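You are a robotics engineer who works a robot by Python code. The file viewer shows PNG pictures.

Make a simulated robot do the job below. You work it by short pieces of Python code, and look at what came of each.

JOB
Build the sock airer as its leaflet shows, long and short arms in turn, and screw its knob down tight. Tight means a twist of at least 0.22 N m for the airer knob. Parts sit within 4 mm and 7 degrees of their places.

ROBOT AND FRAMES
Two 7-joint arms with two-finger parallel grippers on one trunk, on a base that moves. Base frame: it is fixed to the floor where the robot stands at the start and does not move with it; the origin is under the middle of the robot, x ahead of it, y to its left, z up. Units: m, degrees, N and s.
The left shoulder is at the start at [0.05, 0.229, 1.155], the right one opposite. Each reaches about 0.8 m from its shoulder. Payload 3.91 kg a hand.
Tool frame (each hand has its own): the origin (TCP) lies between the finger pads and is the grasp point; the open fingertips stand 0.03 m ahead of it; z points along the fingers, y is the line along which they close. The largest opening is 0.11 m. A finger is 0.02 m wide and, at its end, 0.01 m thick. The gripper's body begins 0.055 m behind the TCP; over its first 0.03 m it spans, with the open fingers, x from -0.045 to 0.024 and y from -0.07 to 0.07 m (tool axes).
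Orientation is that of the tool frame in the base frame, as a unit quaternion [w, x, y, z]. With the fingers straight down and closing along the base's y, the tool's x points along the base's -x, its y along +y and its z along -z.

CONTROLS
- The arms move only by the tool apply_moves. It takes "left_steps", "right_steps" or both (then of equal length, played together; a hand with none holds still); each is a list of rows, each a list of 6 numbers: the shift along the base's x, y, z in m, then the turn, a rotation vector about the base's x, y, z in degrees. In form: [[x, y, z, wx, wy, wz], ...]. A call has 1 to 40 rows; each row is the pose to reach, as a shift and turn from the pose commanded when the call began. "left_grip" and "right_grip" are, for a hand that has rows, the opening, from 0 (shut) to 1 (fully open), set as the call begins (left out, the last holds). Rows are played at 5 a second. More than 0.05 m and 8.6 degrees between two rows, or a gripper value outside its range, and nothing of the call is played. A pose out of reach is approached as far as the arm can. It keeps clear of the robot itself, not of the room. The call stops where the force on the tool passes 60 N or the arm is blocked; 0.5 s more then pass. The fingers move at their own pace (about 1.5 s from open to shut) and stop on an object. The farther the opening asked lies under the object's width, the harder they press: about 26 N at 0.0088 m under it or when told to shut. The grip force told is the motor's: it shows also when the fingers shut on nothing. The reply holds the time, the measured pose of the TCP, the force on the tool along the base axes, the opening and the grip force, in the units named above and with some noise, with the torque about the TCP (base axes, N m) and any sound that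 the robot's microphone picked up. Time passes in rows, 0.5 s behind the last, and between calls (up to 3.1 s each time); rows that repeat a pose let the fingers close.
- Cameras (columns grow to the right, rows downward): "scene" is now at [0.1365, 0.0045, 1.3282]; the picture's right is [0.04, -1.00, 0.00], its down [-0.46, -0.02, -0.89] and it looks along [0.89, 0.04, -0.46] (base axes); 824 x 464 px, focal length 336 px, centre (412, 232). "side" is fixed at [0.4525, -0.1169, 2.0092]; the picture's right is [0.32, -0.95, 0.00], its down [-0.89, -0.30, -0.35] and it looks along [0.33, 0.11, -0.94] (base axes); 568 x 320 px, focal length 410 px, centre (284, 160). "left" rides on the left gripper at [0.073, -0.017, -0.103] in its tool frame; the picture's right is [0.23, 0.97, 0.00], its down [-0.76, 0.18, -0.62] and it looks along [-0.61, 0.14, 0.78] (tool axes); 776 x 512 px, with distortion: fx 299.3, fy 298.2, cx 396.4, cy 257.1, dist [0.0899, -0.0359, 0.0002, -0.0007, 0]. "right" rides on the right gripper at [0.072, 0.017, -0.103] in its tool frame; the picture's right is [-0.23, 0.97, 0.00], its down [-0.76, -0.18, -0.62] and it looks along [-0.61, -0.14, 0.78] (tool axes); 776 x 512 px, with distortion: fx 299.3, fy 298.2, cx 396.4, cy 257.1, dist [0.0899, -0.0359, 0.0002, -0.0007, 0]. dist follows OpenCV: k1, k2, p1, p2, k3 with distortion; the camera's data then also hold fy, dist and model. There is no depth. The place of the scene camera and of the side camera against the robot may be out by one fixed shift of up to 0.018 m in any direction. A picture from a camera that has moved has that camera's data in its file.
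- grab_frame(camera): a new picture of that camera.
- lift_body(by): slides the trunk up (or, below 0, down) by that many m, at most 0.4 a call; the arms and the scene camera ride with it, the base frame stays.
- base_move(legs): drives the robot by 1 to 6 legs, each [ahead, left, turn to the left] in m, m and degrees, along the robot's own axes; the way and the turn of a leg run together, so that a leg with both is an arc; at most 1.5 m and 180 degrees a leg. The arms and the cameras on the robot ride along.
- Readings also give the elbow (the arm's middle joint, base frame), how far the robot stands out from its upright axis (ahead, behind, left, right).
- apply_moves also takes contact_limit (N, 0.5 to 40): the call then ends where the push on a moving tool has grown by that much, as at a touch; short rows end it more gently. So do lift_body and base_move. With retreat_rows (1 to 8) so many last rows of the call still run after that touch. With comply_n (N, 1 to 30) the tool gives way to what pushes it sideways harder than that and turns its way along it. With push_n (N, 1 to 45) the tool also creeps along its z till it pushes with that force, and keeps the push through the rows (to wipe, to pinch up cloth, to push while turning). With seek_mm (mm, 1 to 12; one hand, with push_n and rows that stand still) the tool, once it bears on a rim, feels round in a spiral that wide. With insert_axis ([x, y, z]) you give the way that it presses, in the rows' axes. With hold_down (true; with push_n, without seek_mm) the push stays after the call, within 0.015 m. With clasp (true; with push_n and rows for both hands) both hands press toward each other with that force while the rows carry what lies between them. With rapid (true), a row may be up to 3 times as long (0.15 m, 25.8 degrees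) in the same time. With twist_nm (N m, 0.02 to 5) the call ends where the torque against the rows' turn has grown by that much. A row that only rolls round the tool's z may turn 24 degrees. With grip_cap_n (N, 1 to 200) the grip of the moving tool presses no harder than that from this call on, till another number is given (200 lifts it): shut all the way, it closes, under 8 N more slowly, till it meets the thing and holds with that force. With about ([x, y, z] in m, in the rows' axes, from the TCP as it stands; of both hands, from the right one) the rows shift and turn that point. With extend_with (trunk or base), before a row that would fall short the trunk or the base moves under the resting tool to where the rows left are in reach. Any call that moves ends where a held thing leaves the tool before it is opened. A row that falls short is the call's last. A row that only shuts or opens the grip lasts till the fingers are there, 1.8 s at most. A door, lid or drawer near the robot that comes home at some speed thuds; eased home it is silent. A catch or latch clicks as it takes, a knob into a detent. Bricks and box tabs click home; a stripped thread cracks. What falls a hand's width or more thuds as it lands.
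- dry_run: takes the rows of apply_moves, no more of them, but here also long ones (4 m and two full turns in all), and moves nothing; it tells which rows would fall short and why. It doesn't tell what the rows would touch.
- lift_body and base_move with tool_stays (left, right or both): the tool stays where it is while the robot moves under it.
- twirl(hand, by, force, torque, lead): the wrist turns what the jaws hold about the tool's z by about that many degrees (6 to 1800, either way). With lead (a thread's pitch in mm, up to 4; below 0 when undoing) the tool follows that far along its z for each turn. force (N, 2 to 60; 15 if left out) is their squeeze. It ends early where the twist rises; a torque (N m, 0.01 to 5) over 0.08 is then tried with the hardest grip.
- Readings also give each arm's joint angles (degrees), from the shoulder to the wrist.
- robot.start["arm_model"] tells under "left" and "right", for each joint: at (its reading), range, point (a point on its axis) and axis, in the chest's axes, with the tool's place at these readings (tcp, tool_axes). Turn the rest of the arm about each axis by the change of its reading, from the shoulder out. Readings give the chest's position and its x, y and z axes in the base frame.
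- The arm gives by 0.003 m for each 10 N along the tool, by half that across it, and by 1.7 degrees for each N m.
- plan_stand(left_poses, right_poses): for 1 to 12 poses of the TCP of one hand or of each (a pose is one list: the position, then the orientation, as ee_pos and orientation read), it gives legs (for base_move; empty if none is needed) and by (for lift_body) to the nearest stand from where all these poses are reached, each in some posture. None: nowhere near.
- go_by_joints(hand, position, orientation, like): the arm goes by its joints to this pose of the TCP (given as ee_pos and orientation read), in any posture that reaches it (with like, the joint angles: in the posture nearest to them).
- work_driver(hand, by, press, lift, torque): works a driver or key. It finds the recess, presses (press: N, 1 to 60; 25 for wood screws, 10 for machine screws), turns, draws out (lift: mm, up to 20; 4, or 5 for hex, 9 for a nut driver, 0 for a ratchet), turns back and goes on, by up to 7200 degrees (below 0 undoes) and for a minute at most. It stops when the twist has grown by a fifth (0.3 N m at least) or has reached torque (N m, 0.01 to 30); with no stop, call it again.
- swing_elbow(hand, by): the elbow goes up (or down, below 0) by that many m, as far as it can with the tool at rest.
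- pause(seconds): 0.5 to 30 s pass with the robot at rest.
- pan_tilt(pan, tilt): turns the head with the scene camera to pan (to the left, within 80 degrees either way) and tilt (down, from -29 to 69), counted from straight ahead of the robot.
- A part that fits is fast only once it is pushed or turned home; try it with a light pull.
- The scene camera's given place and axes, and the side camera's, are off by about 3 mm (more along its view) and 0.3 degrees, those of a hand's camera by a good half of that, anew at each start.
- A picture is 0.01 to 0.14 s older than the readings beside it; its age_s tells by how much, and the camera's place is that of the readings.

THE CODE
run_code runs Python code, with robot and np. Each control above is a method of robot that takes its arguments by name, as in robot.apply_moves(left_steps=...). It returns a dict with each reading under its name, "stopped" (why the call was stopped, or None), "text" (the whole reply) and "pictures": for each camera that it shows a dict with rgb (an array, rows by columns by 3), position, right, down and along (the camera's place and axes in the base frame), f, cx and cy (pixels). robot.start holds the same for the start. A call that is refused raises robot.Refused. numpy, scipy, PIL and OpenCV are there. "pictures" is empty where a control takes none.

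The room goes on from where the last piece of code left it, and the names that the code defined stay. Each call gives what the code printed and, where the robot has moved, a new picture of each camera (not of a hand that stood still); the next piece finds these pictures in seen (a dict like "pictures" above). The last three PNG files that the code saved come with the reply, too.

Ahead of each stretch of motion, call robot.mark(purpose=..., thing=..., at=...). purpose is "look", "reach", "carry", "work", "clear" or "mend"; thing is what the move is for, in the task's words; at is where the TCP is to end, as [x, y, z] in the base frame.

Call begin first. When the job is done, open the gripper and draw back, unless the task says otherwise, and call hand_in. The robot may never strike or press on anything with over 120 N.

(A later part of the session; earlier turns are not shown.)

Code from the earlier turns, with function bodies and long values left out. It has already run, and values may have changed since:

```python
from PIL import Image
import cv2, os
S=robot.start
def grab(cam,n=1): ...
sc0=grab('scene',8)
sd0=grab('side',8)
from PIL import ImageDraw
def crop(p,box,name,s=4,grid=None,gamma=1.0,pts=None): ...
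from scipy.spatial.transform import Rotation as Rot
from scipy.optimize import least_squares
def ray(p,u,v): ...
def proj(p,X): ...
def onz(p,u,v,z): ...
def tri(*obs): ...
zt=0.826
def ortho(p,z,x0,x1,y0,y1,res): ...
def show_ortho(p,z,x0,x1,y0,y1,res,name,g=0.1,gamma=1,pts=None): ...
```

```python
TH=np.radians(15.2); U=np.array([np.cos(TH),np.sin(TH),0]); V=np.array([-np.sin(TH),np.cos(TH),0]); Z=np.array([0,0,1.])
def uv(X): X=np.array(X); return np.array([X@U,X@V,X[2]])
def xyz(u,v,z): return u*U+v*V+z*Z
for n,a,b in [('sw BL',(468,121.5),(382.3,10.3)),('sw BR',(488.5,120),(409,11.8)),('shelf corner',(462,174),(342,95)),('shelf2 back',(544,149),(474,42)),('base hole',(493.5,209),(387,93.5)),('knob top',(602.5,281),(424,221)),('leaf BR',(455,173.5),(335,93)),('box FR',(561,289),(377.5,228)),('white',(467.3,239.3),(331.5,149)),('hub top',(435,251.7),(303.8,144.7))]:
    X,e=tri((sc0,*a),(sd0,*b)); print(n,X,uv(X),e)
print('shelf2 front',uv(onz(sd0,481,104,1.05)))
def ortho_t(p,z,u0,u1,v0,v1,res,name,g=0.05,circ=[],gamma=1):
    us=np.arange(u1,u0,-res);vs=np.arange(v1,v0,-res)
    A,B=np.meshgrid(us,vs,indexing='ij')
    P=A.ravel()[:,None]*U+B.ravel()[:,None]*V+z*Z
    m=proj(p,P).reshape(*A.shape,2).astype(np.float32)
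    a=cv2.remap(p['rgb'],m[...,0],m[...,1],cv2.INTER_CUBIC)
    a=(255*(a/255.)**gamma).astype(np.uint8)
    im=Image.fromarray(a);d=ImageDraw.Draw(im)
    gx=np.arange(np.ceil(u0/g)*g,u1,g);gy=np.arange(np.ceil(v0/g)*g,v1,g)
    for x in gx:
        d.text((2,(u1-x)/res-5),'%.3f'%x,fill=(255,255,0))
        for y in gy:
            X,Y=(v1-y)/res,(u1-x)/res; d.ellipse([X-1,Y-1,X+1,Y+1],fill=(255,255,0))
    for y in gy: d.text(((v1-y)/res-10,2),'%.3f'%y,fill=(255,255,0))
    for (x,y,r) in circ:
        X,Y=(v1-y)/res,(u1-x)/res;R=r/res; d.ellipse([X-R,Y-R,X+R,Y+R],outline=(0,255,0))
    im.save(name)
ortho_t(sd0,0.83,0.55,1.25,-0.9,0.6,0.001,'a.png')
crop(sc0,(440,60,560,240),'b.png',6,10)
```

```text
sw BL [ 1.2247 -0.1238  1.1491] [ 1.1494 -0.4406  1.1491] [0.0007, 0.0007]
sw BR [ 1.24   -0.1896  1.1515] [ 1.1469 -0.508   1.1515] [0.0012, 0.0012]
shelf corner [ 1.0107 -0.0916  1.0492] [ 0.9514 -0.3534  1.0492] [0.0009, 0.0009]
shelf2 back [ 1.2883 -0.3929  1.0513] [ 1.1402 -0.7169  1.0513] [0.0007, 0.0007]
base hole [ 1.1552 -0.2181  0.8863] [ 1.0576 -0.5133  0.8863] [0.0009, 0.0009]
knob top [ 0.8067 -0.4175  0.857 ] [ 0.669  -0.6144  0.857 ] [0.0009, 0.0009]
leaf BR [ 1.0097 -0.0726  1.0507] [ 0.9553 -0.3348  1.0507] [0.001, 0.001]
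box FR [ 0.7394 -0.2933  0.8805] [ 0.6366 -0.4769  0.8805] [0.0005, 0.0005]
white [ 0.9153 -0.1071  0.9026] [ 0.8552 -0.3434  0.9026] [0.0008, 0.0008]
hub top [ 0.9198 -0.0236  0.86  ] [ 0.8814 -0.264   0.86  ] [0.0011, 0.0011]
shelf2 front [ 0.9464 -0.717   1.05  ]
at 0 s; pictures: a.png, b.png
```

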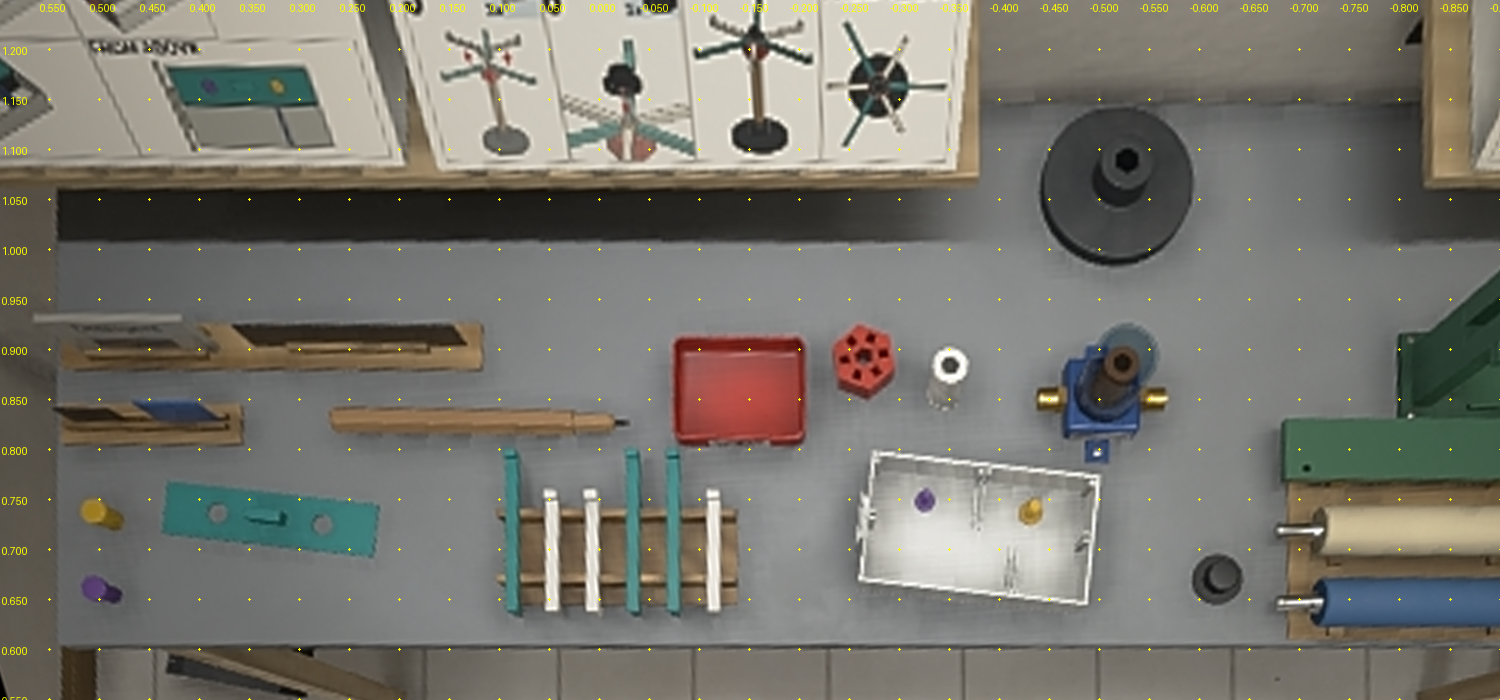

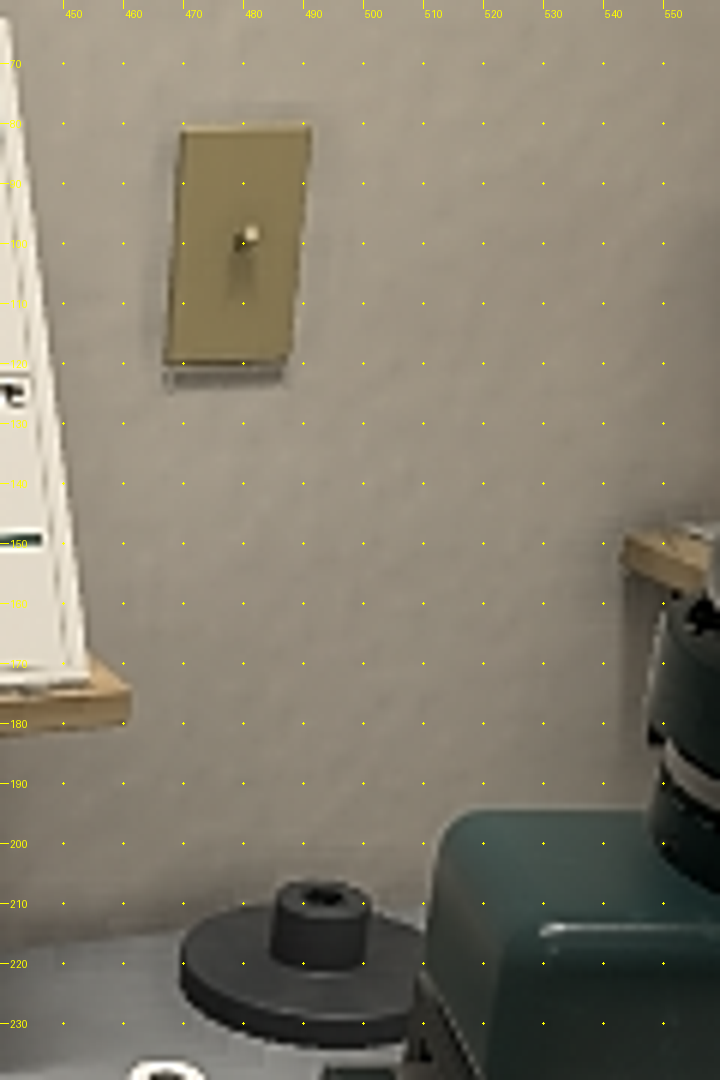

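```python
def Rm(zaxis,xhint):
    z=np.array(zaxis,float);z/=np.linalg.norm(z);x=np.array(xhint,float);x-=z*(x@z);x/=np.linalg.norm(x)
    return np.stack([x,np.cross(z,x),z],1)
def quat(R): q=Rot.from_matrix(R).as_quat(); return [float(q[3]),float(q[0]),float(q[1]),float(q[2])]
def qR(q): return Rot.from_quat([q[1],q[2],q[3],q[0]]).as_matrix()
def hd(a): a=np.radians(a); return np.cos(a)*U+np.sin(a)*V
def Rdown(yaw=0,tilt=0):
    # yaw in the table frame: direction away from the camera side; tilt leans the fingers that way
    t=np.radians(tilt); return Rm(-Z*np.cos(t)+hd(yaw)*np.sin(t),-hd(yaw)*np.cos(t)-Z*np.sin(t))
def pose(P,R): return [float(x) for x in P]+quat(R)
for u in [0.95,1.0,1.058,1.1,1.15,1.25]:
    r=robot.plan_stand(right_poses=[pose(xyz(u,-0.513,0.89),Rdown(0,0))])
    print(u,r['text'])
print('legs',uv(onz(sc0,693,446,0)),uv(onz(sc0,609,354,0)),uv(onz(sc0,227,436,0)))
```

```text
0.95 legs: [[0.525, -0.075, 0.0], [0.0, 0.0, 15.0]]
by: 0.0
1.0 legs: [[0.525, -0.075, 0.0], [0.0, 0.0, 15.0]]
by: 0.0
1.058 legs: [[0.45, -0.15, 0.0], [0.0, 0.0, 60.0]]
by: 0.0
1.1 legs: [[0.525, -0.375, 0.0], [0.0, 0.0, 90.0]]
by: 0.0
1.15 legs: [[0.525, -0.375, 0.0], [0.0, 0.0, 90.0]]
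by: 0.0
1.25 legs: None
by: None
legs [ 0.6397 -1.2546  0.    ] [ 1.099  -1.2676  0.    ] [ 1.0778  0.5029 -0.    ]
at 0 s; pictures: scene, side
```

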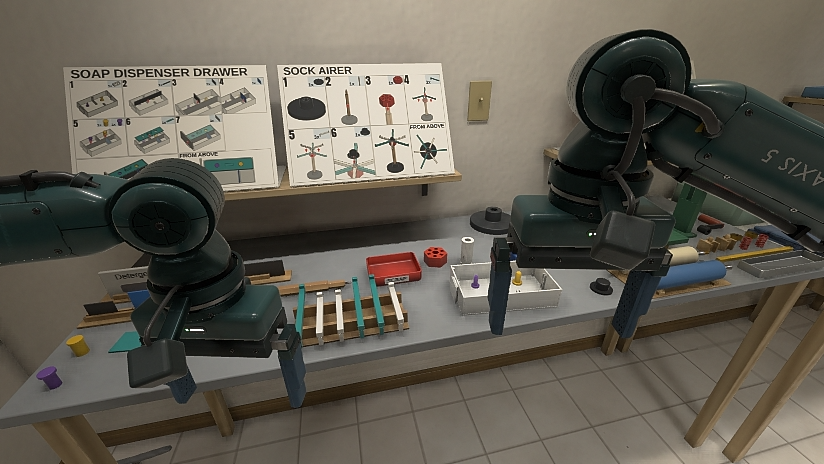

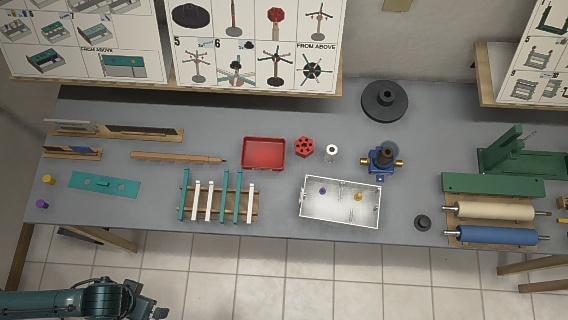

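```python
AM=S['arm_model']
def fk(h,q):
    m=AM[h];R=np.eye(3);t=np.zeros(3);pts=[]
    for i in range(7):
        a=np.array(m['axis'][i]);a=a/np.linalg.norm(a);p=np.array(m['point'][i])
        pts.append(R@p+t)
        Ri=Rot.from_rotvec(a*np.radians(q[i]-m['at'][i])).as_matrix()
        t=R@(p-Ri@p)+t;R=R@Ri
    return R@np.array(m['tcp'])+t,R@np.array(m['tool_axes']).T,np.array(pts)
for d in [0.5,0.54,0.57,0.59]:
    P=np.array([0.05+d,-0.15,0.88])-S['right_ee_pos']
    r=robot.dry_run(right_steps=[list(P)+[0,0,0]]); print(d,r['text'])
print(r.keys())
```

```text
0.5 every row is in reach
0.54 every row is in reach
0.57 every row is in reach
0.59 every row is in reach
dict_keys(['stopped', 'text', 'every row is in reach', 'pictures'])
at 0 s; pictures: scene, side
```

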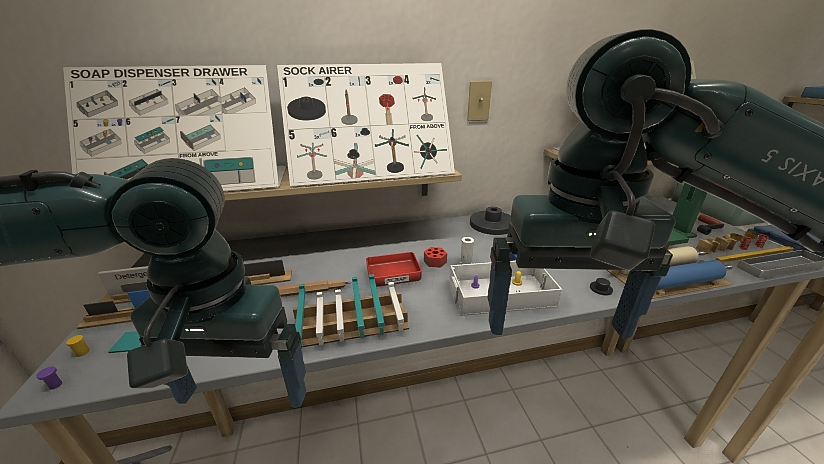

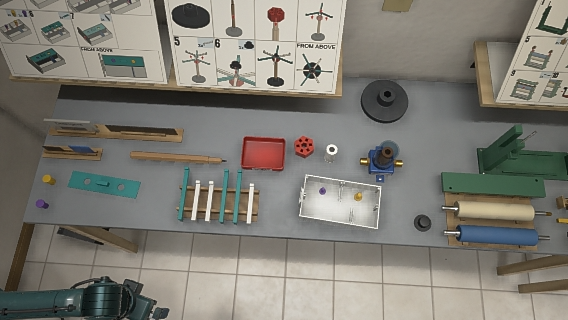

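```python
robot.mark(purpose='look',thing='floor on the way to the airer base',at=list(S['right_ee_pos']))
r=robot.pan_tilt(pan=-55,tilt=55); print(r['text'])
```

```text
time: 1.7
left_ee_pos: [0.369, 0.1916, 1.0318]
left_orientation: [0.0, -0.001, 1.0, 0.0]
left_force: [0.6, 0.5, -0.6]
left_ft_torque: [0.01, -0.01, -0.02]
left_width: 0.1101
left_gripper_force: 0.0
left_joint angles: [109.8, 52.8, -99.4, 122.5, 103.5, -89.1, 68.6]
left_elbow: [0.2433, 0.4617, 1.2198]
right_ee_pos: [0.3962, -0.1307, 1.1134]
right_orientation: [0.0, 0.0, 1.0, 0.0]
right_force: [-0.2, 1.0, 0.1]
right_ft_torque: [0.02, -0.01, 0.02]
right_width: 0.11
right_gripper_force: 0.0
right_joint angles: [93.6, 35.0, -66.1, 108.5, -78.1, 113.4, -103.4]
right_elbow: [0.3142, -0.3933, 1.1784]
trunk travel left (down, up): [-0.375, 0.128]
robot x, y, heading: [-0.0013, 0.0034, -0.2]
stands out: [0.441, 0.295, 0.526, 0.459]
chest position: [0.0005, -0.0002, 1.1545]
chest axes: [[1.0, 0.0, 0.0], [0.0, 1.0, 0.0], [0.0, 0.0, 1.0]]
head pan, tilt: [-55.0, 54.9]
at 2 s; pictures: scene, side
```

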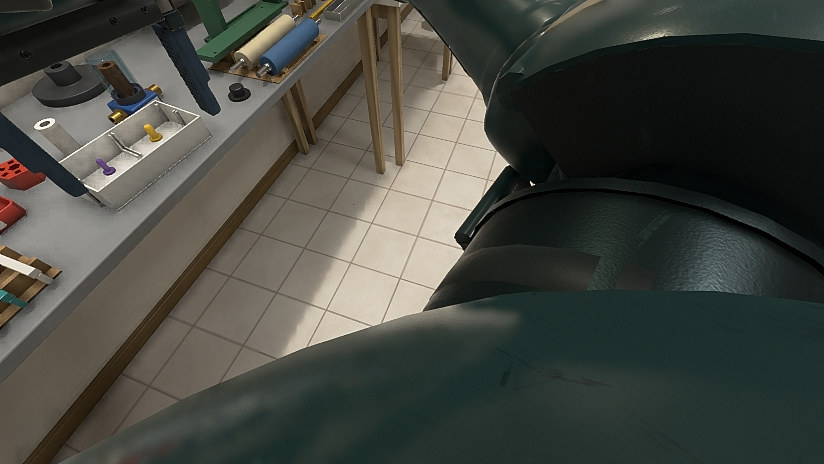

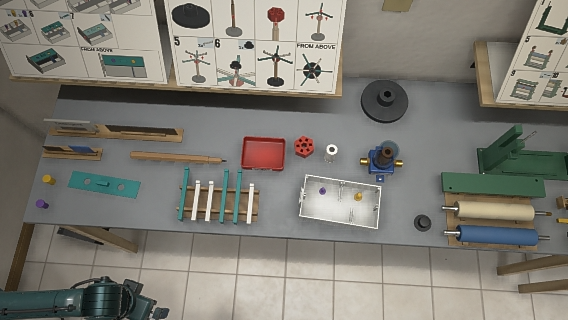

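```python
sc1=grab('scene',6)
crop(sc1,(20,0,340,220),'a.png',4,10,0.8)
L0=grab('left',4);R0=grab('right',4)
crop(L0,(560,230,776,400),'b.png',5,10)
crop(R0,(510,160,776,330),'c.png',5,10)
print(uv(tri((sc1,106,55),(sd0,389,149.5))[0]))
for n,a,b,c in [('purple',(47,372),(41,203.5),(700,310)),('yellow',(75,340),(47,178.5),(672,344))]:
    X,e=tri((sc0,*a),(sd0,*b));print(n,X,e,proj(L0,X),c)
```

```text
[ 0.8462 -0.5025  0.9419]
purple [0.5055 0.6412 0.8533] [0.0008, 0.0008] [[707.2444 308.5659]] (700, 310)
yellow [0.5783 0.6636 0.8522] [0.0014, 0.0014] [[677.4035 343.116 ]] (672, 344)
at 2 s; pictures: a.png, b.png, c.png
```

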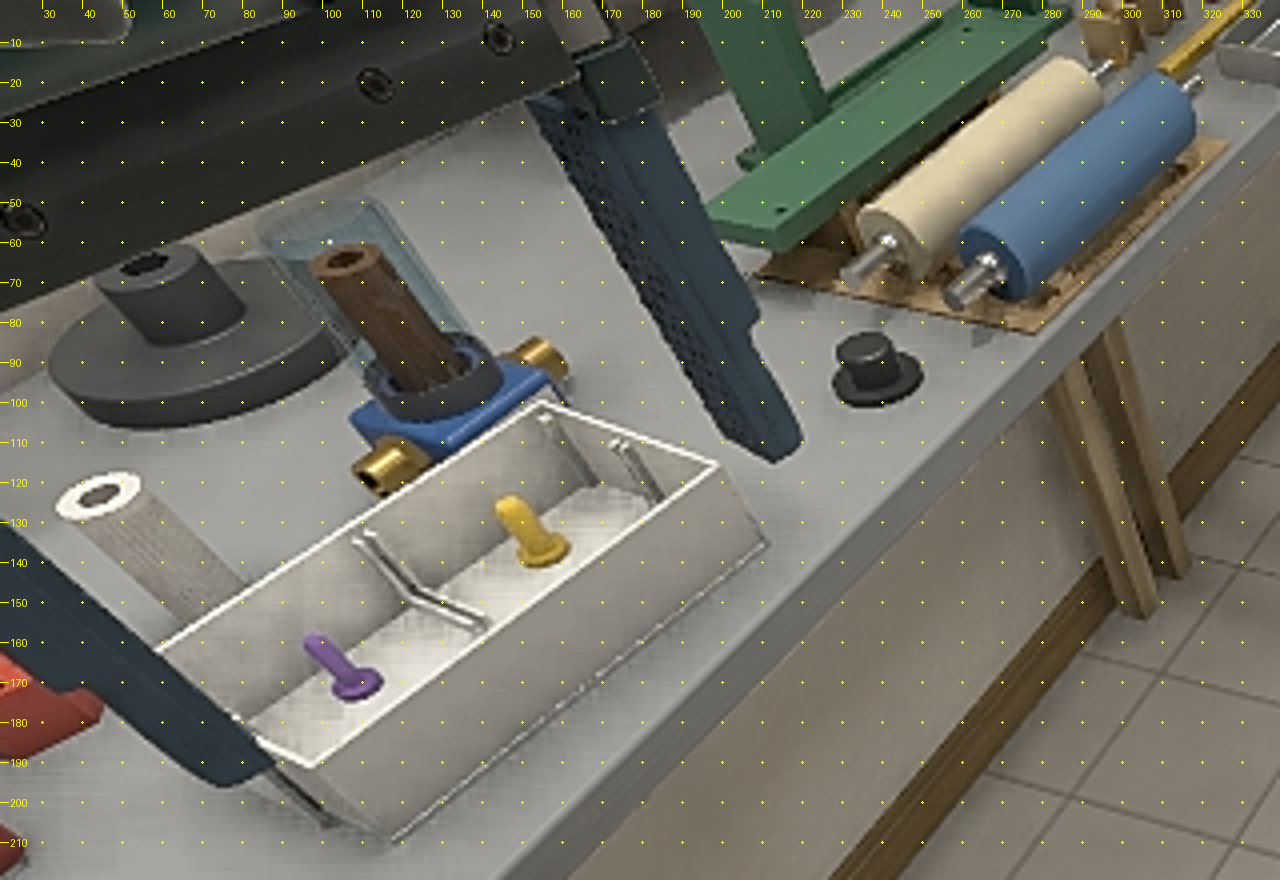

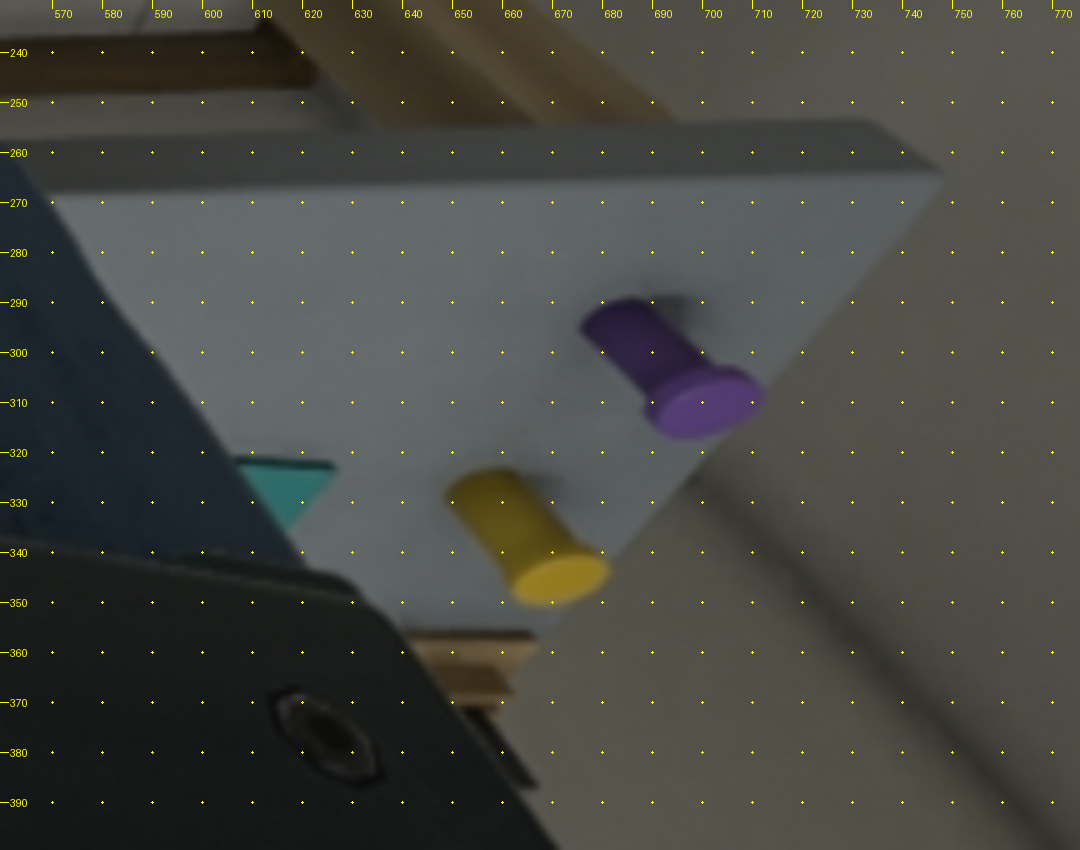

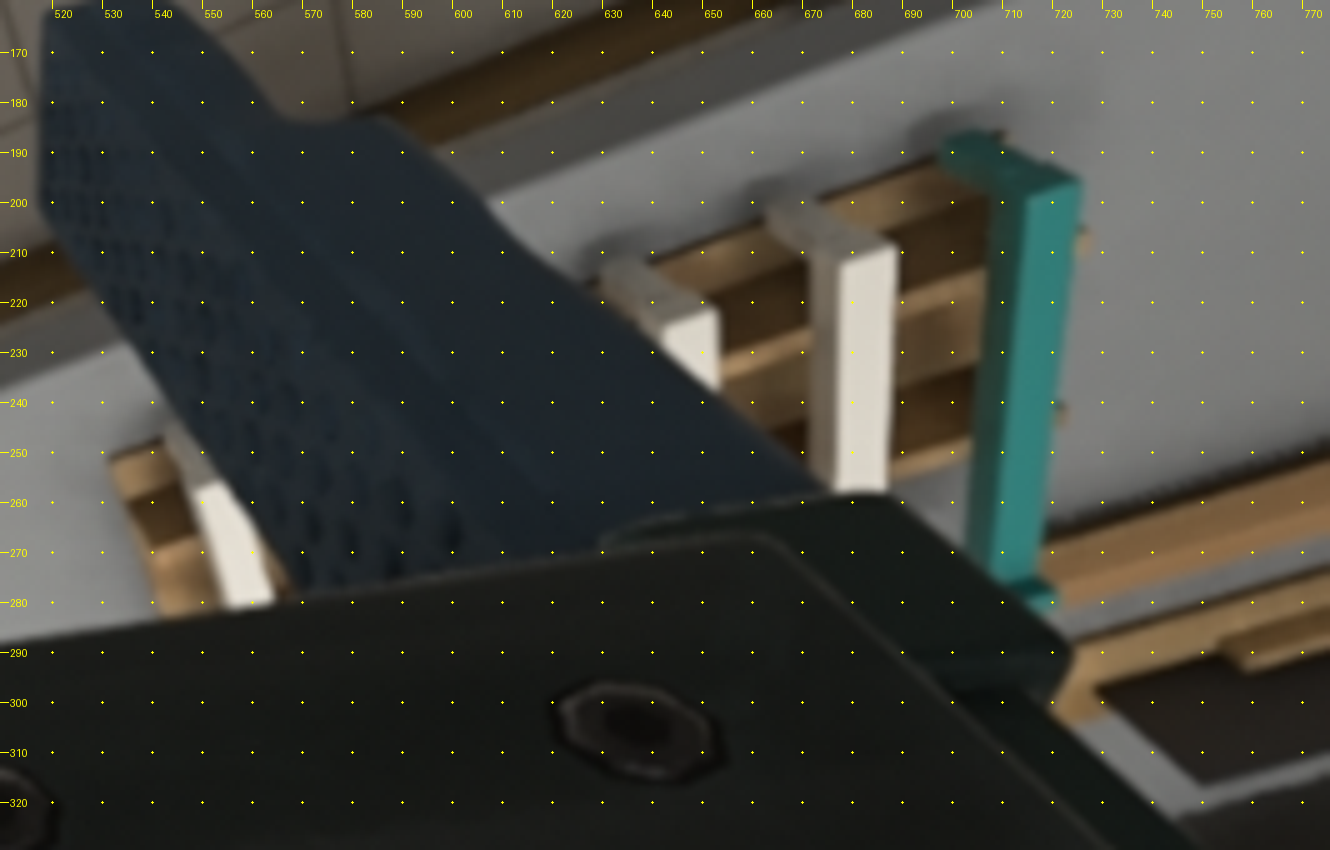

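```python
obs=[[(sc0,47,372),(sd0,41,203.5),(L0,701.3,310.7)],[(sc0,75,340),(sd0,47,178.5),(L0,671.3,345.5)],
[(sc0,318.5,332.5),(sd0,193,219.5),(R0,683.2,210.3)],[(sc0,339.5,329),(sd0,206.7,220.5),(R0,647.5,223)],[(sc0,400,319),(sd0,248.3,223),(R0,554.5,255.5)]]
def sh(p,s):
    q=dict(p);q['position']=np.array(p['position'])+s;return q
def res(x):
    out=[]
    for i,o in enumerate(obs):
        for p,a,b in o:
            q=p if 'dist' in p else sh(p,x[:3]); out+=list(proj(q,x[3+3*i:6+3*i])[0]-[a,b])
    return out
x0=np.r_[0,0,0,np.concatenate([tri(*o)[0] for o in obs])]
f=least_squares(res,x0);print(f.x[:3],np.round(f.fun,1));print([uv(a) for a in f.x[3:].reshape(-1,3)])
SH=f.x[:3].copy()
def ik(h,P,R,q0,w=1e-4):
    lo,hi=np.array(AM[h]['range']).T
    def e(q):
        p,r,_=fk(h,q); return np.r_[(p-P)*10,Rot.from_matrix(r@R.T).as_rotvec()*2,(q-q0)*w]
    s=least_squares(e,np.clip(q0,lo+1,hi-1),bounds=(lo,hi)); return s.x,np.abs(s.fun[:6]).max()
def sim(h,stand,poses,q0,n=6):
    u,v,hdg,cz=stand;C=xyz(u,v,cz);RC=Rot.from_euler('z',TH+np.radians(hdg)).as_matrix()
    q=np.array(q0,float);p,r,_=fk(h,q)
    for name,P,R in poses:
        P=RC.T@(P-C);R=RC.T@R;rv=Rot.from_matrix(R@r.T).as_rotvec()
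        for t in np.linspace(0,1,n+1)[1:]:
            q,er=ik(h,p+(P-p)*t,Rot.from_rotvec(rv*t).as_matrix()@r,q)
        p,r=P,R;pts=fk(h,q)[2]
        print(name,np.round(q),'err %.3f'%er,'elb',uv(RC@pts[3]+C).round(2),'wr',uv(RC@pts[5]+C).round(2))
    return q
q=sim('left',(0.42,-0.76,0,1.2),[('pre',xyz(1.02,-.52,1.0),Rdown(0,20)),('base',xyz(1.058,-.52,.89),Rdown(0,20)),('site',xyz(.70,-.59,.89),Rdown(0,20))],S['left_joint angles'])
q=sim('right',(0.42,-0.76,0,1.2),[('knob',xyz(.669,-.62,.87),Rdown(30,0))],S['right_joint angles'])
```

```text
[ 0.0036 -0.0034 -0.0031] [-0.4 -1.2  0.4 -0.  -0.  -0.9 -0.2 -1.4  0.8 -0.1  0.4 -1.1 -0.5  0.7  0.8  0.4  0.1  0.6 -0.3  0.7  0.9  0.2  0.3  0.5 -0.7  0.8  0.3  0.6 -0.1  0.9]
[array([0.6577, 0.4795, 0.8537]), array([0.7338, 0.4811, 0.853 ]), array([0.6344, 0.0322, 0.8644]), array([ 0.6343, -0.007 ,  0.8649]), array([ 0.6324, -0.123 ,  0.8678])]
pre [  97.   41. -104.   82.   82.  -66.   44.] err 0.000 elb [ 0.72 -0.34  1.22] wr [ 0.95 -0.52  1.18]
base [  84.   31. -106.   64.   81.  -54.   38.] err 0.000 elb [ 0.74 -0.39  1.17] wr [ 0.99 -0.52  1.07]
site [ 54.  54. -92. 144.  33. -90.  91.] err 0.045 elb [ 0.63 -0.29  1.08] wr [ 0.64 -0.59  1.07]
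knob [  68.  -11. -100.   95. -112.   87. -102.] err 0.000 elb [ 0.75 -0.91  1.08] wr [ 0.67 -0.62  1.06]
at 2 s; pictures: none, as the robot has not moved
```

```python
ST={'r':r}
def brief(r,hands=('left','right')):
    ST['r']=r
    print('t',r['time'],'stopped:',r['stopped'],'chest',uv(r['chest position']))
    for h in hands:
        print(' ',h,'uvz',uv(r[h+'_ee_pos']),'F',r[h+'_force'],'T',r[h+'_ft_torque'],'w',r[h+'_width'],'g',r[h+'_gripper_force'],'q',r[h+'_joint angles'],'elb',uv(r[h+'_elbow']).round(2))
    known=('time','left_','right_','trunk','robot x','stands','chest','head')
    for l in r['text'].split('\n'):
        if not l.startswith(known) or 'mean' in l: print('  >',l)
def leg_to(u,v,hdg):
    r=ST['r'];C=np.array(r['chest position']);ax=np.array(r['chest axes'])[0];h0=np.arctan2(ax[1],ax[0])
    d=(xyz(u,v,0)-C)[:2];th=TH+np.radians(hdg)-h0
    a=-(h0+th/2);k=np.sinc(th/2/np.pi)
    return [float((np.cos(a)*d[0]-np.sin(a)*d[1])/k),float((np.sin(a)*d[0]+np.cos(a)*d[1])/k),float(np.degrees(th))]
def mark(p,t,at): robot.mark(purpose=p,thing=t,at=[float(x) for x in at])
mark('reach','airer base and knob',xyz(1.06,-0.518,0.885))
robot.pan_tilt(pan=20,tilt=48)
lg=leg_to(0.42,-0.76,0);print(lg)
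r=robot.base_move(legs=[lg]);brief(r);print(r['chest axes'],r['robot x, y, heading'])
```

```text
[0.5178735299890381, -0.6995613804444452, 15.2]
t 10.0 stopped: None chest [ 0.4124 -0.772   1.1544]
  left uvz [ 0.7842 -0.5831  1.0307] F [0.2, -0.3, -1.2] T [0.02, 0.04, -0.01] w 0.1101 g 0.1 q [109.8, 52.8, -99.4, 122.5, 103.5, -89.2, 68.6] elb [ 0.66 -0.31  1.22]
  right uvz [ 0.8073 -0.9062  1.1122] F [-0.1, -0.7, 0.1] T [-0.01, 0.02, 0.0] w 0.11 g 0.2 q [93.6, 35.0, -66.1, 108.5, -78.1, 113.4, -103.4] elb [ 0.72 -1.17  1.18]
[[0.967, 0.2549, -0.0004], [-0.2549, 0.967, 0.0004], [0.0005, -0.0003, 1.0]] [0.6013, -0.6384, 14.5]
at 10 s; pictures: scene, right, left, side
```

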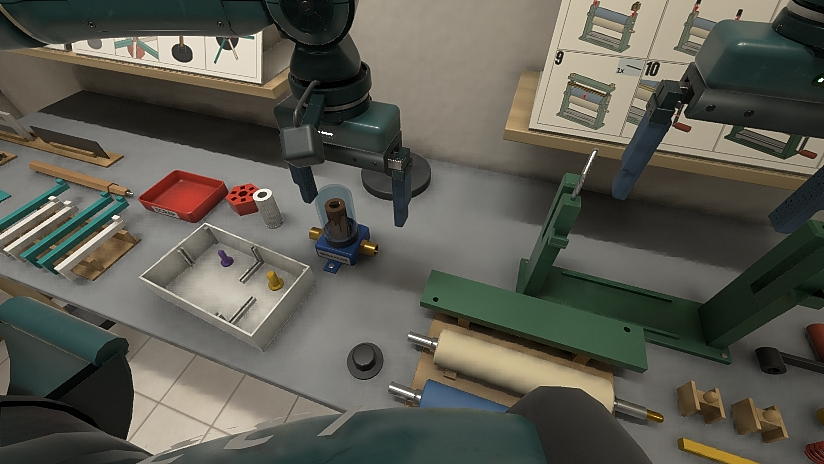

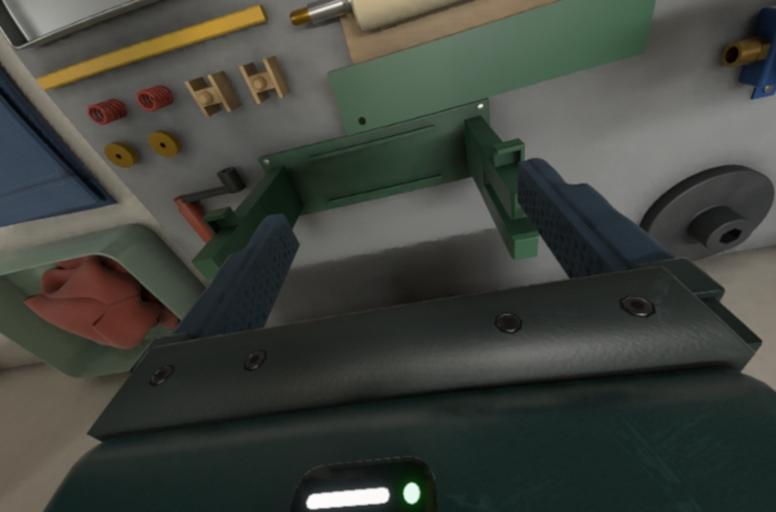

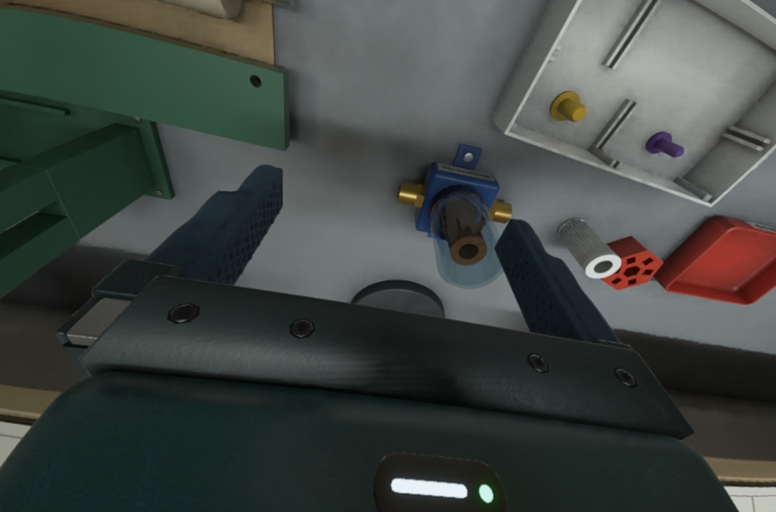

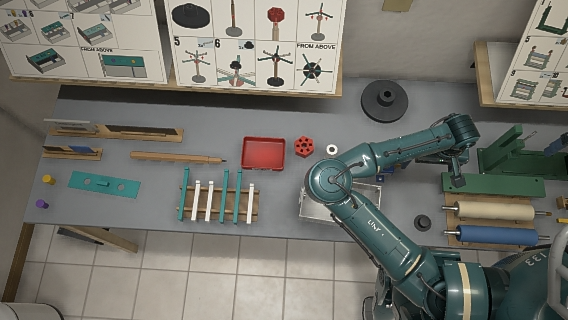

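```python
sc2=grab('scene',6);L2=grab('left',4);R2=grab('right',4)
crop(sc2,(190,130,470,420),'a.png',5,10,0.8)
crop(L2,(220,0,740,320),'b.png',3,20,0.8)
crop(R2,(440,0,776,270),'c.png',4,10,0.8)
```

```text
at 10 s; pictures: a.png, b.png, c.png
```

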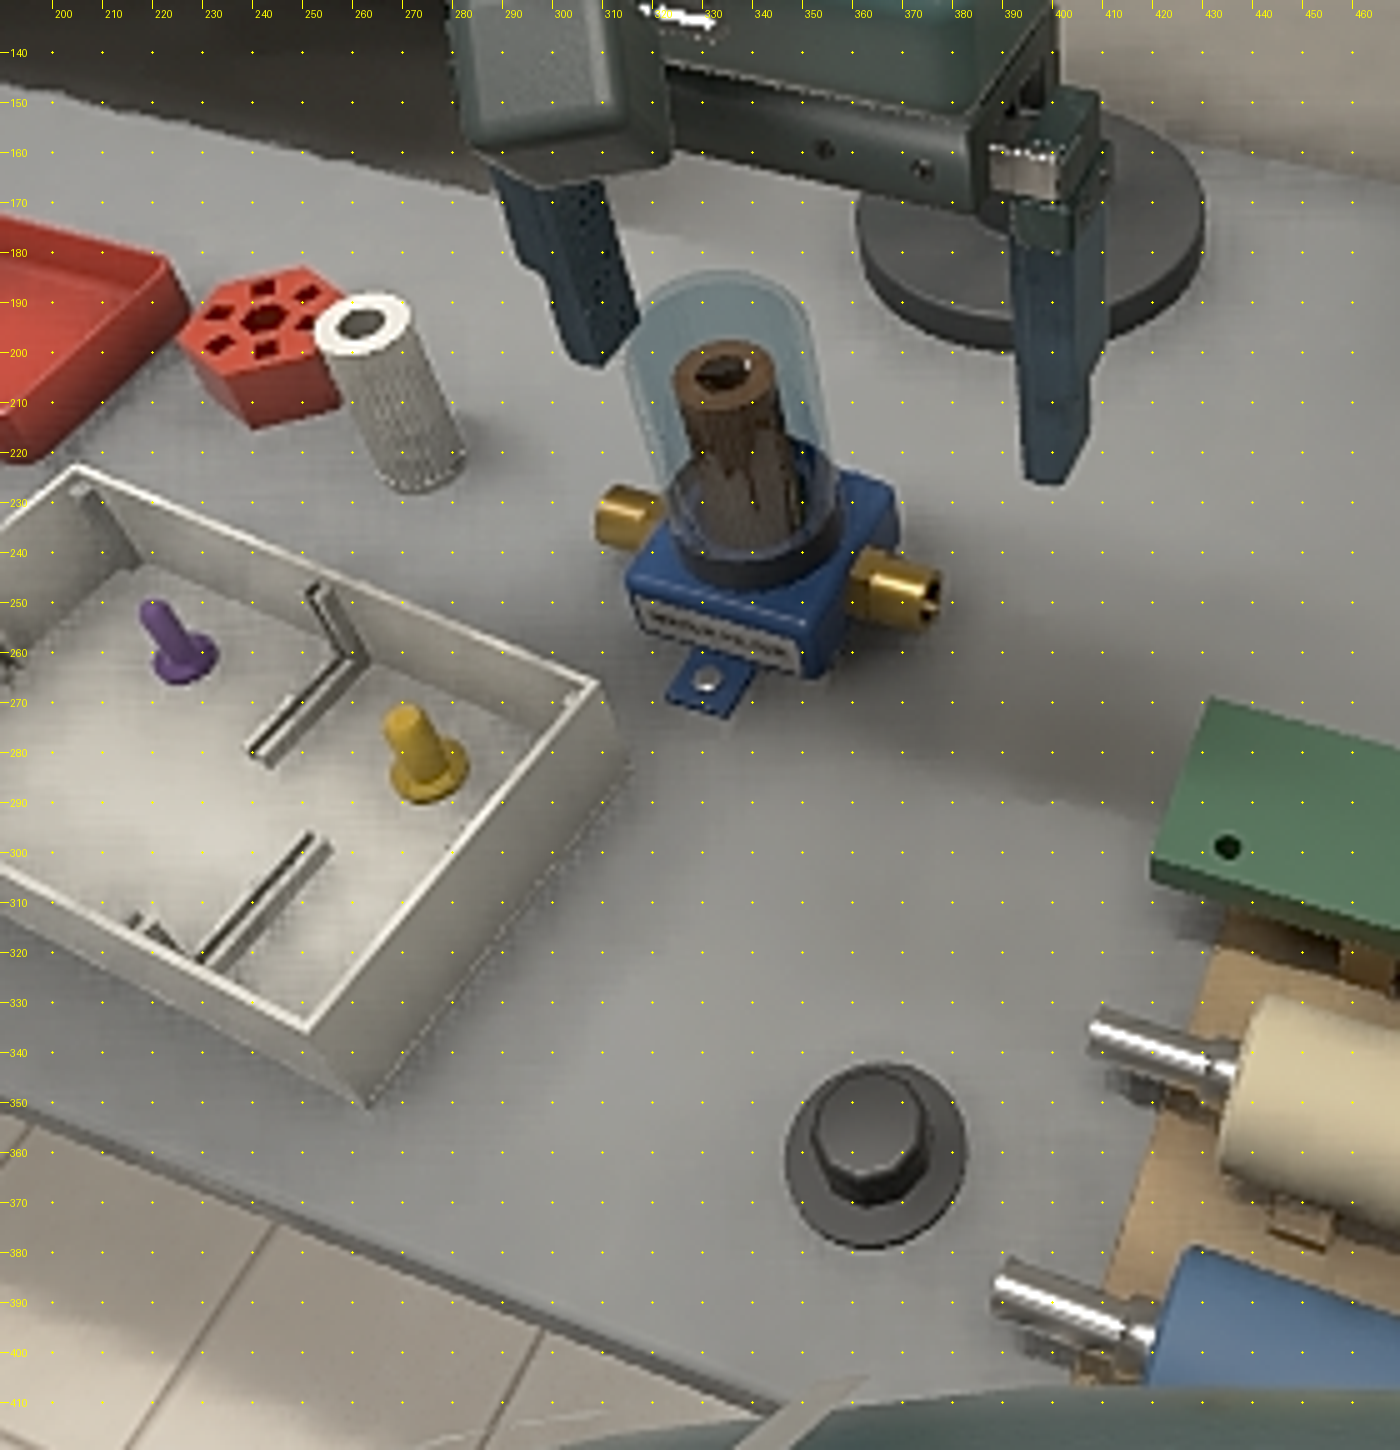

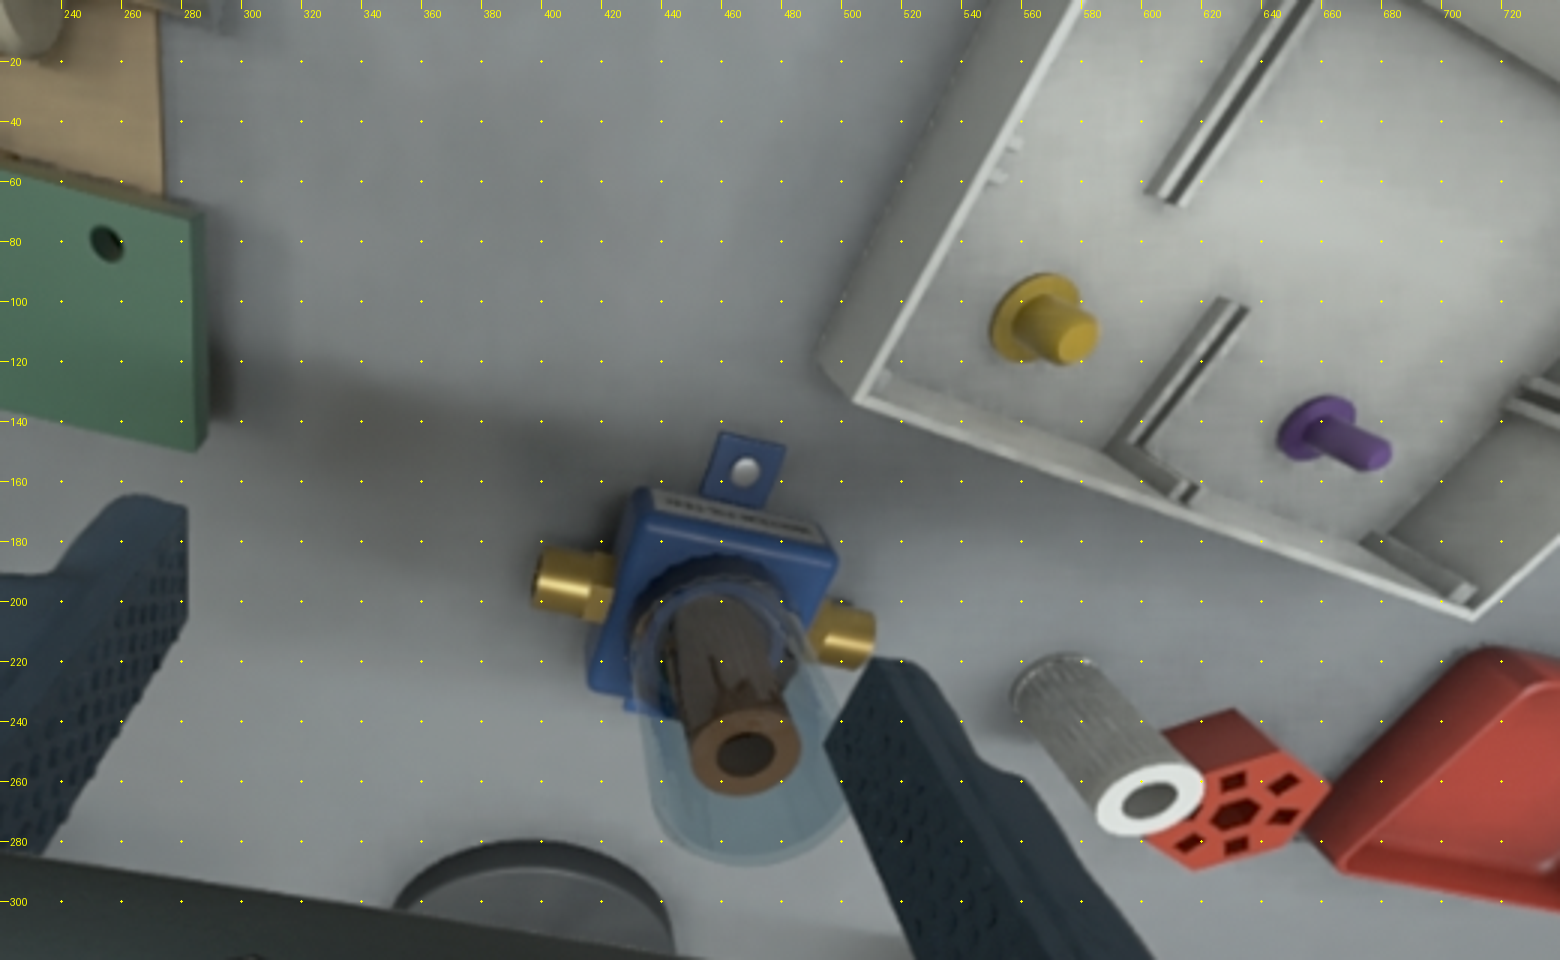

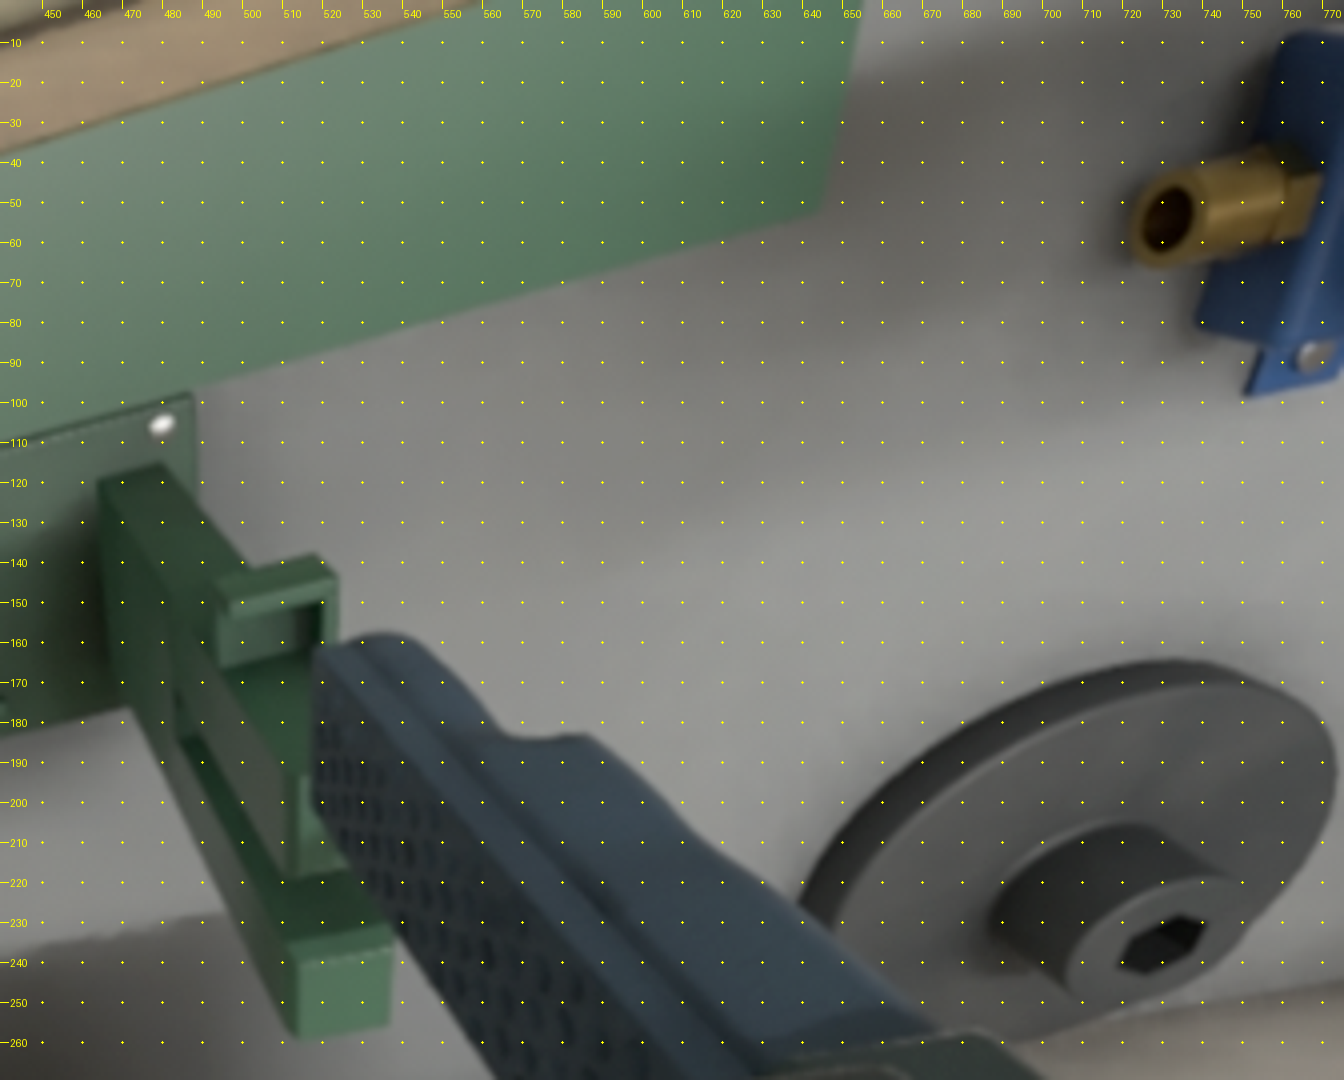

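```python
for p,n in [(sc0,'scene'),(sc1,'scene'),(sc2,'scene'),(sd0,'side'),(L0,'left'),(L2,'left'),(R0,'right'),(R2,'right')]: p['cam']=n
def grab(cam,n=4):
    ps=[robot.grab_frame(camera=cam)['pictures'][cam] for i in range(n)]
    p=dict(ps[-1]); p['rgb']=np.clip(np.mean([q['rgb'].astype(float) for q in ps],0)+.5,0,255).astype(np.uint8);p['cam']=cam
    return p
OBS={'purple':obs[0],'yellow':obs[1],'a2root':obs[2],'a3root':obs[3],'a6root':obs[4],
'hub':[(sc0,435,251.7),(sd0,303.8,144.7),(sc2,242.2,193.2),(L2,631.3,271.2)],
'white':[(sc0,467.3,239.3),(sd0,331.5,149),(sc1,44,123.3),(sc2,261.8,194.2),(L2,602.7,266.2)],
'brown':[(sd0,387.2,151),(sc1,105.8,64.2),(sc2,334.2,204),(L2,468,250.8)],
'boxBR':[(sd0,381,185.8),(sc1,155,99.3),(sc2,309.7,266),(L2,503.3,133.5)],
'boxBL':[(sc0,450,264.7),(sd0,305,173.8),(sc2,204.7,222.3),(L2,710.7,206.7)],
'boxFR':[(sc0,561.5,289),(sd0,377.5,228.3),(sc1,199.3,115.3),(sc2,251,336.3)],
'screw':[(sd0,379.8,178.5),(sc2,331,265.3),(L2,468,156.7)],
'ghole':[(sc1,215,52),(sc2,435.1,299),(L2,255.1,80.8)],
'gcorner':[(sc2,432,269),(L2,284.5,150.3),(R2,644.5,52.3),(sd0,442,171.8)],
'brass':[(sc2,376,249.5),(R2,731.3,54.3)],
'basehole':[(sc0,493.5,209),(sd0,387,93.5),(sc1,55.5,65.8),(R2,729.8,235.5)],
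'knob':[(sc0,602.5,281),(sd0,423.7,221.3),(sc1,235.8,86.8),(sc2,363,355)],
'shaft1':[(sc1,231.5,68.5),(sc2,408.5,335.5),(sd0,441.7,207.5)],
'shaft2':[(sc1,258,74),(sc2,389.8,386.5),(sd0,444,232)],
'boxFRb':[(sc1,211.3,135.7),(sc2,263.3,351.3),(sc0,557,306.3)],
}
CAMS=['scene','side','left','right']
CAL=np.zeros(27)
def cal(p,c=None):
    c=CAL if c is None else c
    i=CAMS.index(p['cam']);k=c[3+6*i:9+6*i]
    A=np.stack([p['right'],p['down'],p['along']],1);u_,s_,vt=np.linalg.svd(A);A=u_@vt
    B=A@Rot.from_rotvec(k[3:]).as_matrix()
    q=dict(p);q['position']=np.array(p['position'])+A@k[:3]+(c[:3] if i<2 else 0)
    q['right'],q['down'],q['along']=B.T
    return q
PRI=np.r_[[0.01]*3,[.002,.002,.004]+[.004]*3,[.002,.002,.004]+[.004]*3,[.001,.001,.002]+[.0025]*3,[.001,.001,.002]+[.0025]*3]
EXTRA=[]
def ba(verbose=True):
    global CAL,PT
    names=list(OBS)
    def res(x):
        out=list(x[:27]/PRI);cache={}
        for i,n in enumerate(names):
            for p,a,b in OBS[n]:
                if id(p) not in cache: cache[id(p)]=cal(p,x[:27])
                out+=list((proj(cache[id(p)],x[27+3*i:30+3*i])[0]-[a,b])/0.5)
        for e in EXTRA: out+=list(e(x[:27]))
        return out
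    x0=np.r_[CAL,np.concatenate([tri(*OBS[n])[0] for n in names])]
    f=least_squares(res,x0,loss='soft_l1',f_scale=2,x_scale=0.002)
    CAL=f.x[:27];PT={n:f.x[27+3*i:30+3*i] for i,n in enumerate(names)}
    print('shift',CAL[:3]);print(CAL[3:].reshape(4,6))
    k=27
    for n in names:
        m=2*len(OBS[n])
        if verbose: print(n,uv(PT[n]),np.round(f.fun[k:k+m]*.5,1))
        k+=m
ba()
print('edge',uv(onz(cal(sc2),242,371,0.823)),uv(onz(cal(sc2),343,409.5,0.823)))
print('pin top',uv(tri((cal(sc2),597,150),(cal(sd0),535.5,131.5))[0]))
```

```text
shift [ 0.0048 -0.0027 -0.0068]
[[ 0.0001  0.0006  0.0001  0.0014 -0.0021  0.0067]
 [ 0.0009 -0.0005 -0.0023  0.0013  0.0001 -0.0025]
 [ 0.0002 -0.0008 -0.0014  0.0014 -0.0004  0.    ]
 [ 0.0002  0.0006  0.0006 -0.0016  0.0006  0.0009]]
purple [0.6571 0.4793 0.8546] [-0.   0.1 -0.5  0.3 -0.2  0.2]
yellow [0.7338 0.4815 0.8532] [ 0.2 -0.2  0.  -0.1  0.2 -0.2]
a2root [0.6377 0.0336 0.8623] [ 0.1  0.1  0.1 -0.1  0.1  0. ]
a3root [ 0.6378 -0.0056  0.8624] [ 0.3  0.1  0.2 -0.3  0.2 -0.1]
a6root [ 0.6367 -0.1221  0.8642] [-0.   0.1 -0.3  0.  -0.1  0.1]
hub [ 0.8891 -0.2678  0.851 ] [-0.   0.1 -0.   0.1  0.3 -0.1  0.1 -0. ]
white [ 0.8635 -0.348   0.8927] [ 0.   0.1  0.   0.   0.1  0.   0.1 -0.   0.1  0.1]
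brown [ 0.8532 -0.5028  0.9247] [ 0.2  0.3 -0.1  0.1  0.2  0.3  0.1  0.2]
boxBR [ 0.767  -0.4954  0.8702] [ 0.1  0.1 -0.3  0.1 -0.1 -0.  -0.1 -0.1]
boxBL [ 0.7896 -0.2759  0.8707] [-0.2  0.1  0.3  0.1 -0.3 -0.3 -0.1 -0.1]
boxFR [ 0.6431 -0.4822  0.8703] [ 0.  -0.3 -0.3  0.   0.4  0.1  0.  -0.2]
screw [ 0.8047 -0.5027  0.8262] [ 0.2 -0.2  0.1  0.2  0.1  0.1]
ghole [ 0.774  -0.6935  0.8709] [-0.4 -0.   0.3  0.1  0.1 -0.1]
gcorner [ 0.8209 -0.6733  0.8724] [-0.6 -0.1 -0.1 -0.1 -0.1  0.1  0.1 -0.2]
brass [ 0.8513 -0.5666  0.8399] [0.1 0.2 0.1 0.1]
basehole [ 1.0661 -0.5182  0.8764] [-0.1 -0.  -0.1  0.4 -0.2 -0.2 -0.1 -0. ]
knob [ 0.6777 -0.6228  0.842 ] [ 0.1  0.4  0.4 -0.  -0.2  0.  -0.1 -0.1]
shaft1 [ 0.7195 -0.6725  0.8515] [ 0.5 -0.  -0.1 -0.2 -0.  -0.2]
shaft2 [ 0.6494 -0.6734  0.8508] [-0.3 -0.1  0.1  0.4 -0.3 -0.3]
boxFRb [ 0.6433 -0.4816  0.8215] [ 0.4 -0.  -0.1 -0.2 -0.1 -0. ]
edge [ 0.6102 -0.4721  0.823 ] [ 0.6124 -0.6232  0.823 ]
pin top [ 0.8604 -0.8248  1.09  ]
at 10 s; pictures: none, as the robot has not moved
```

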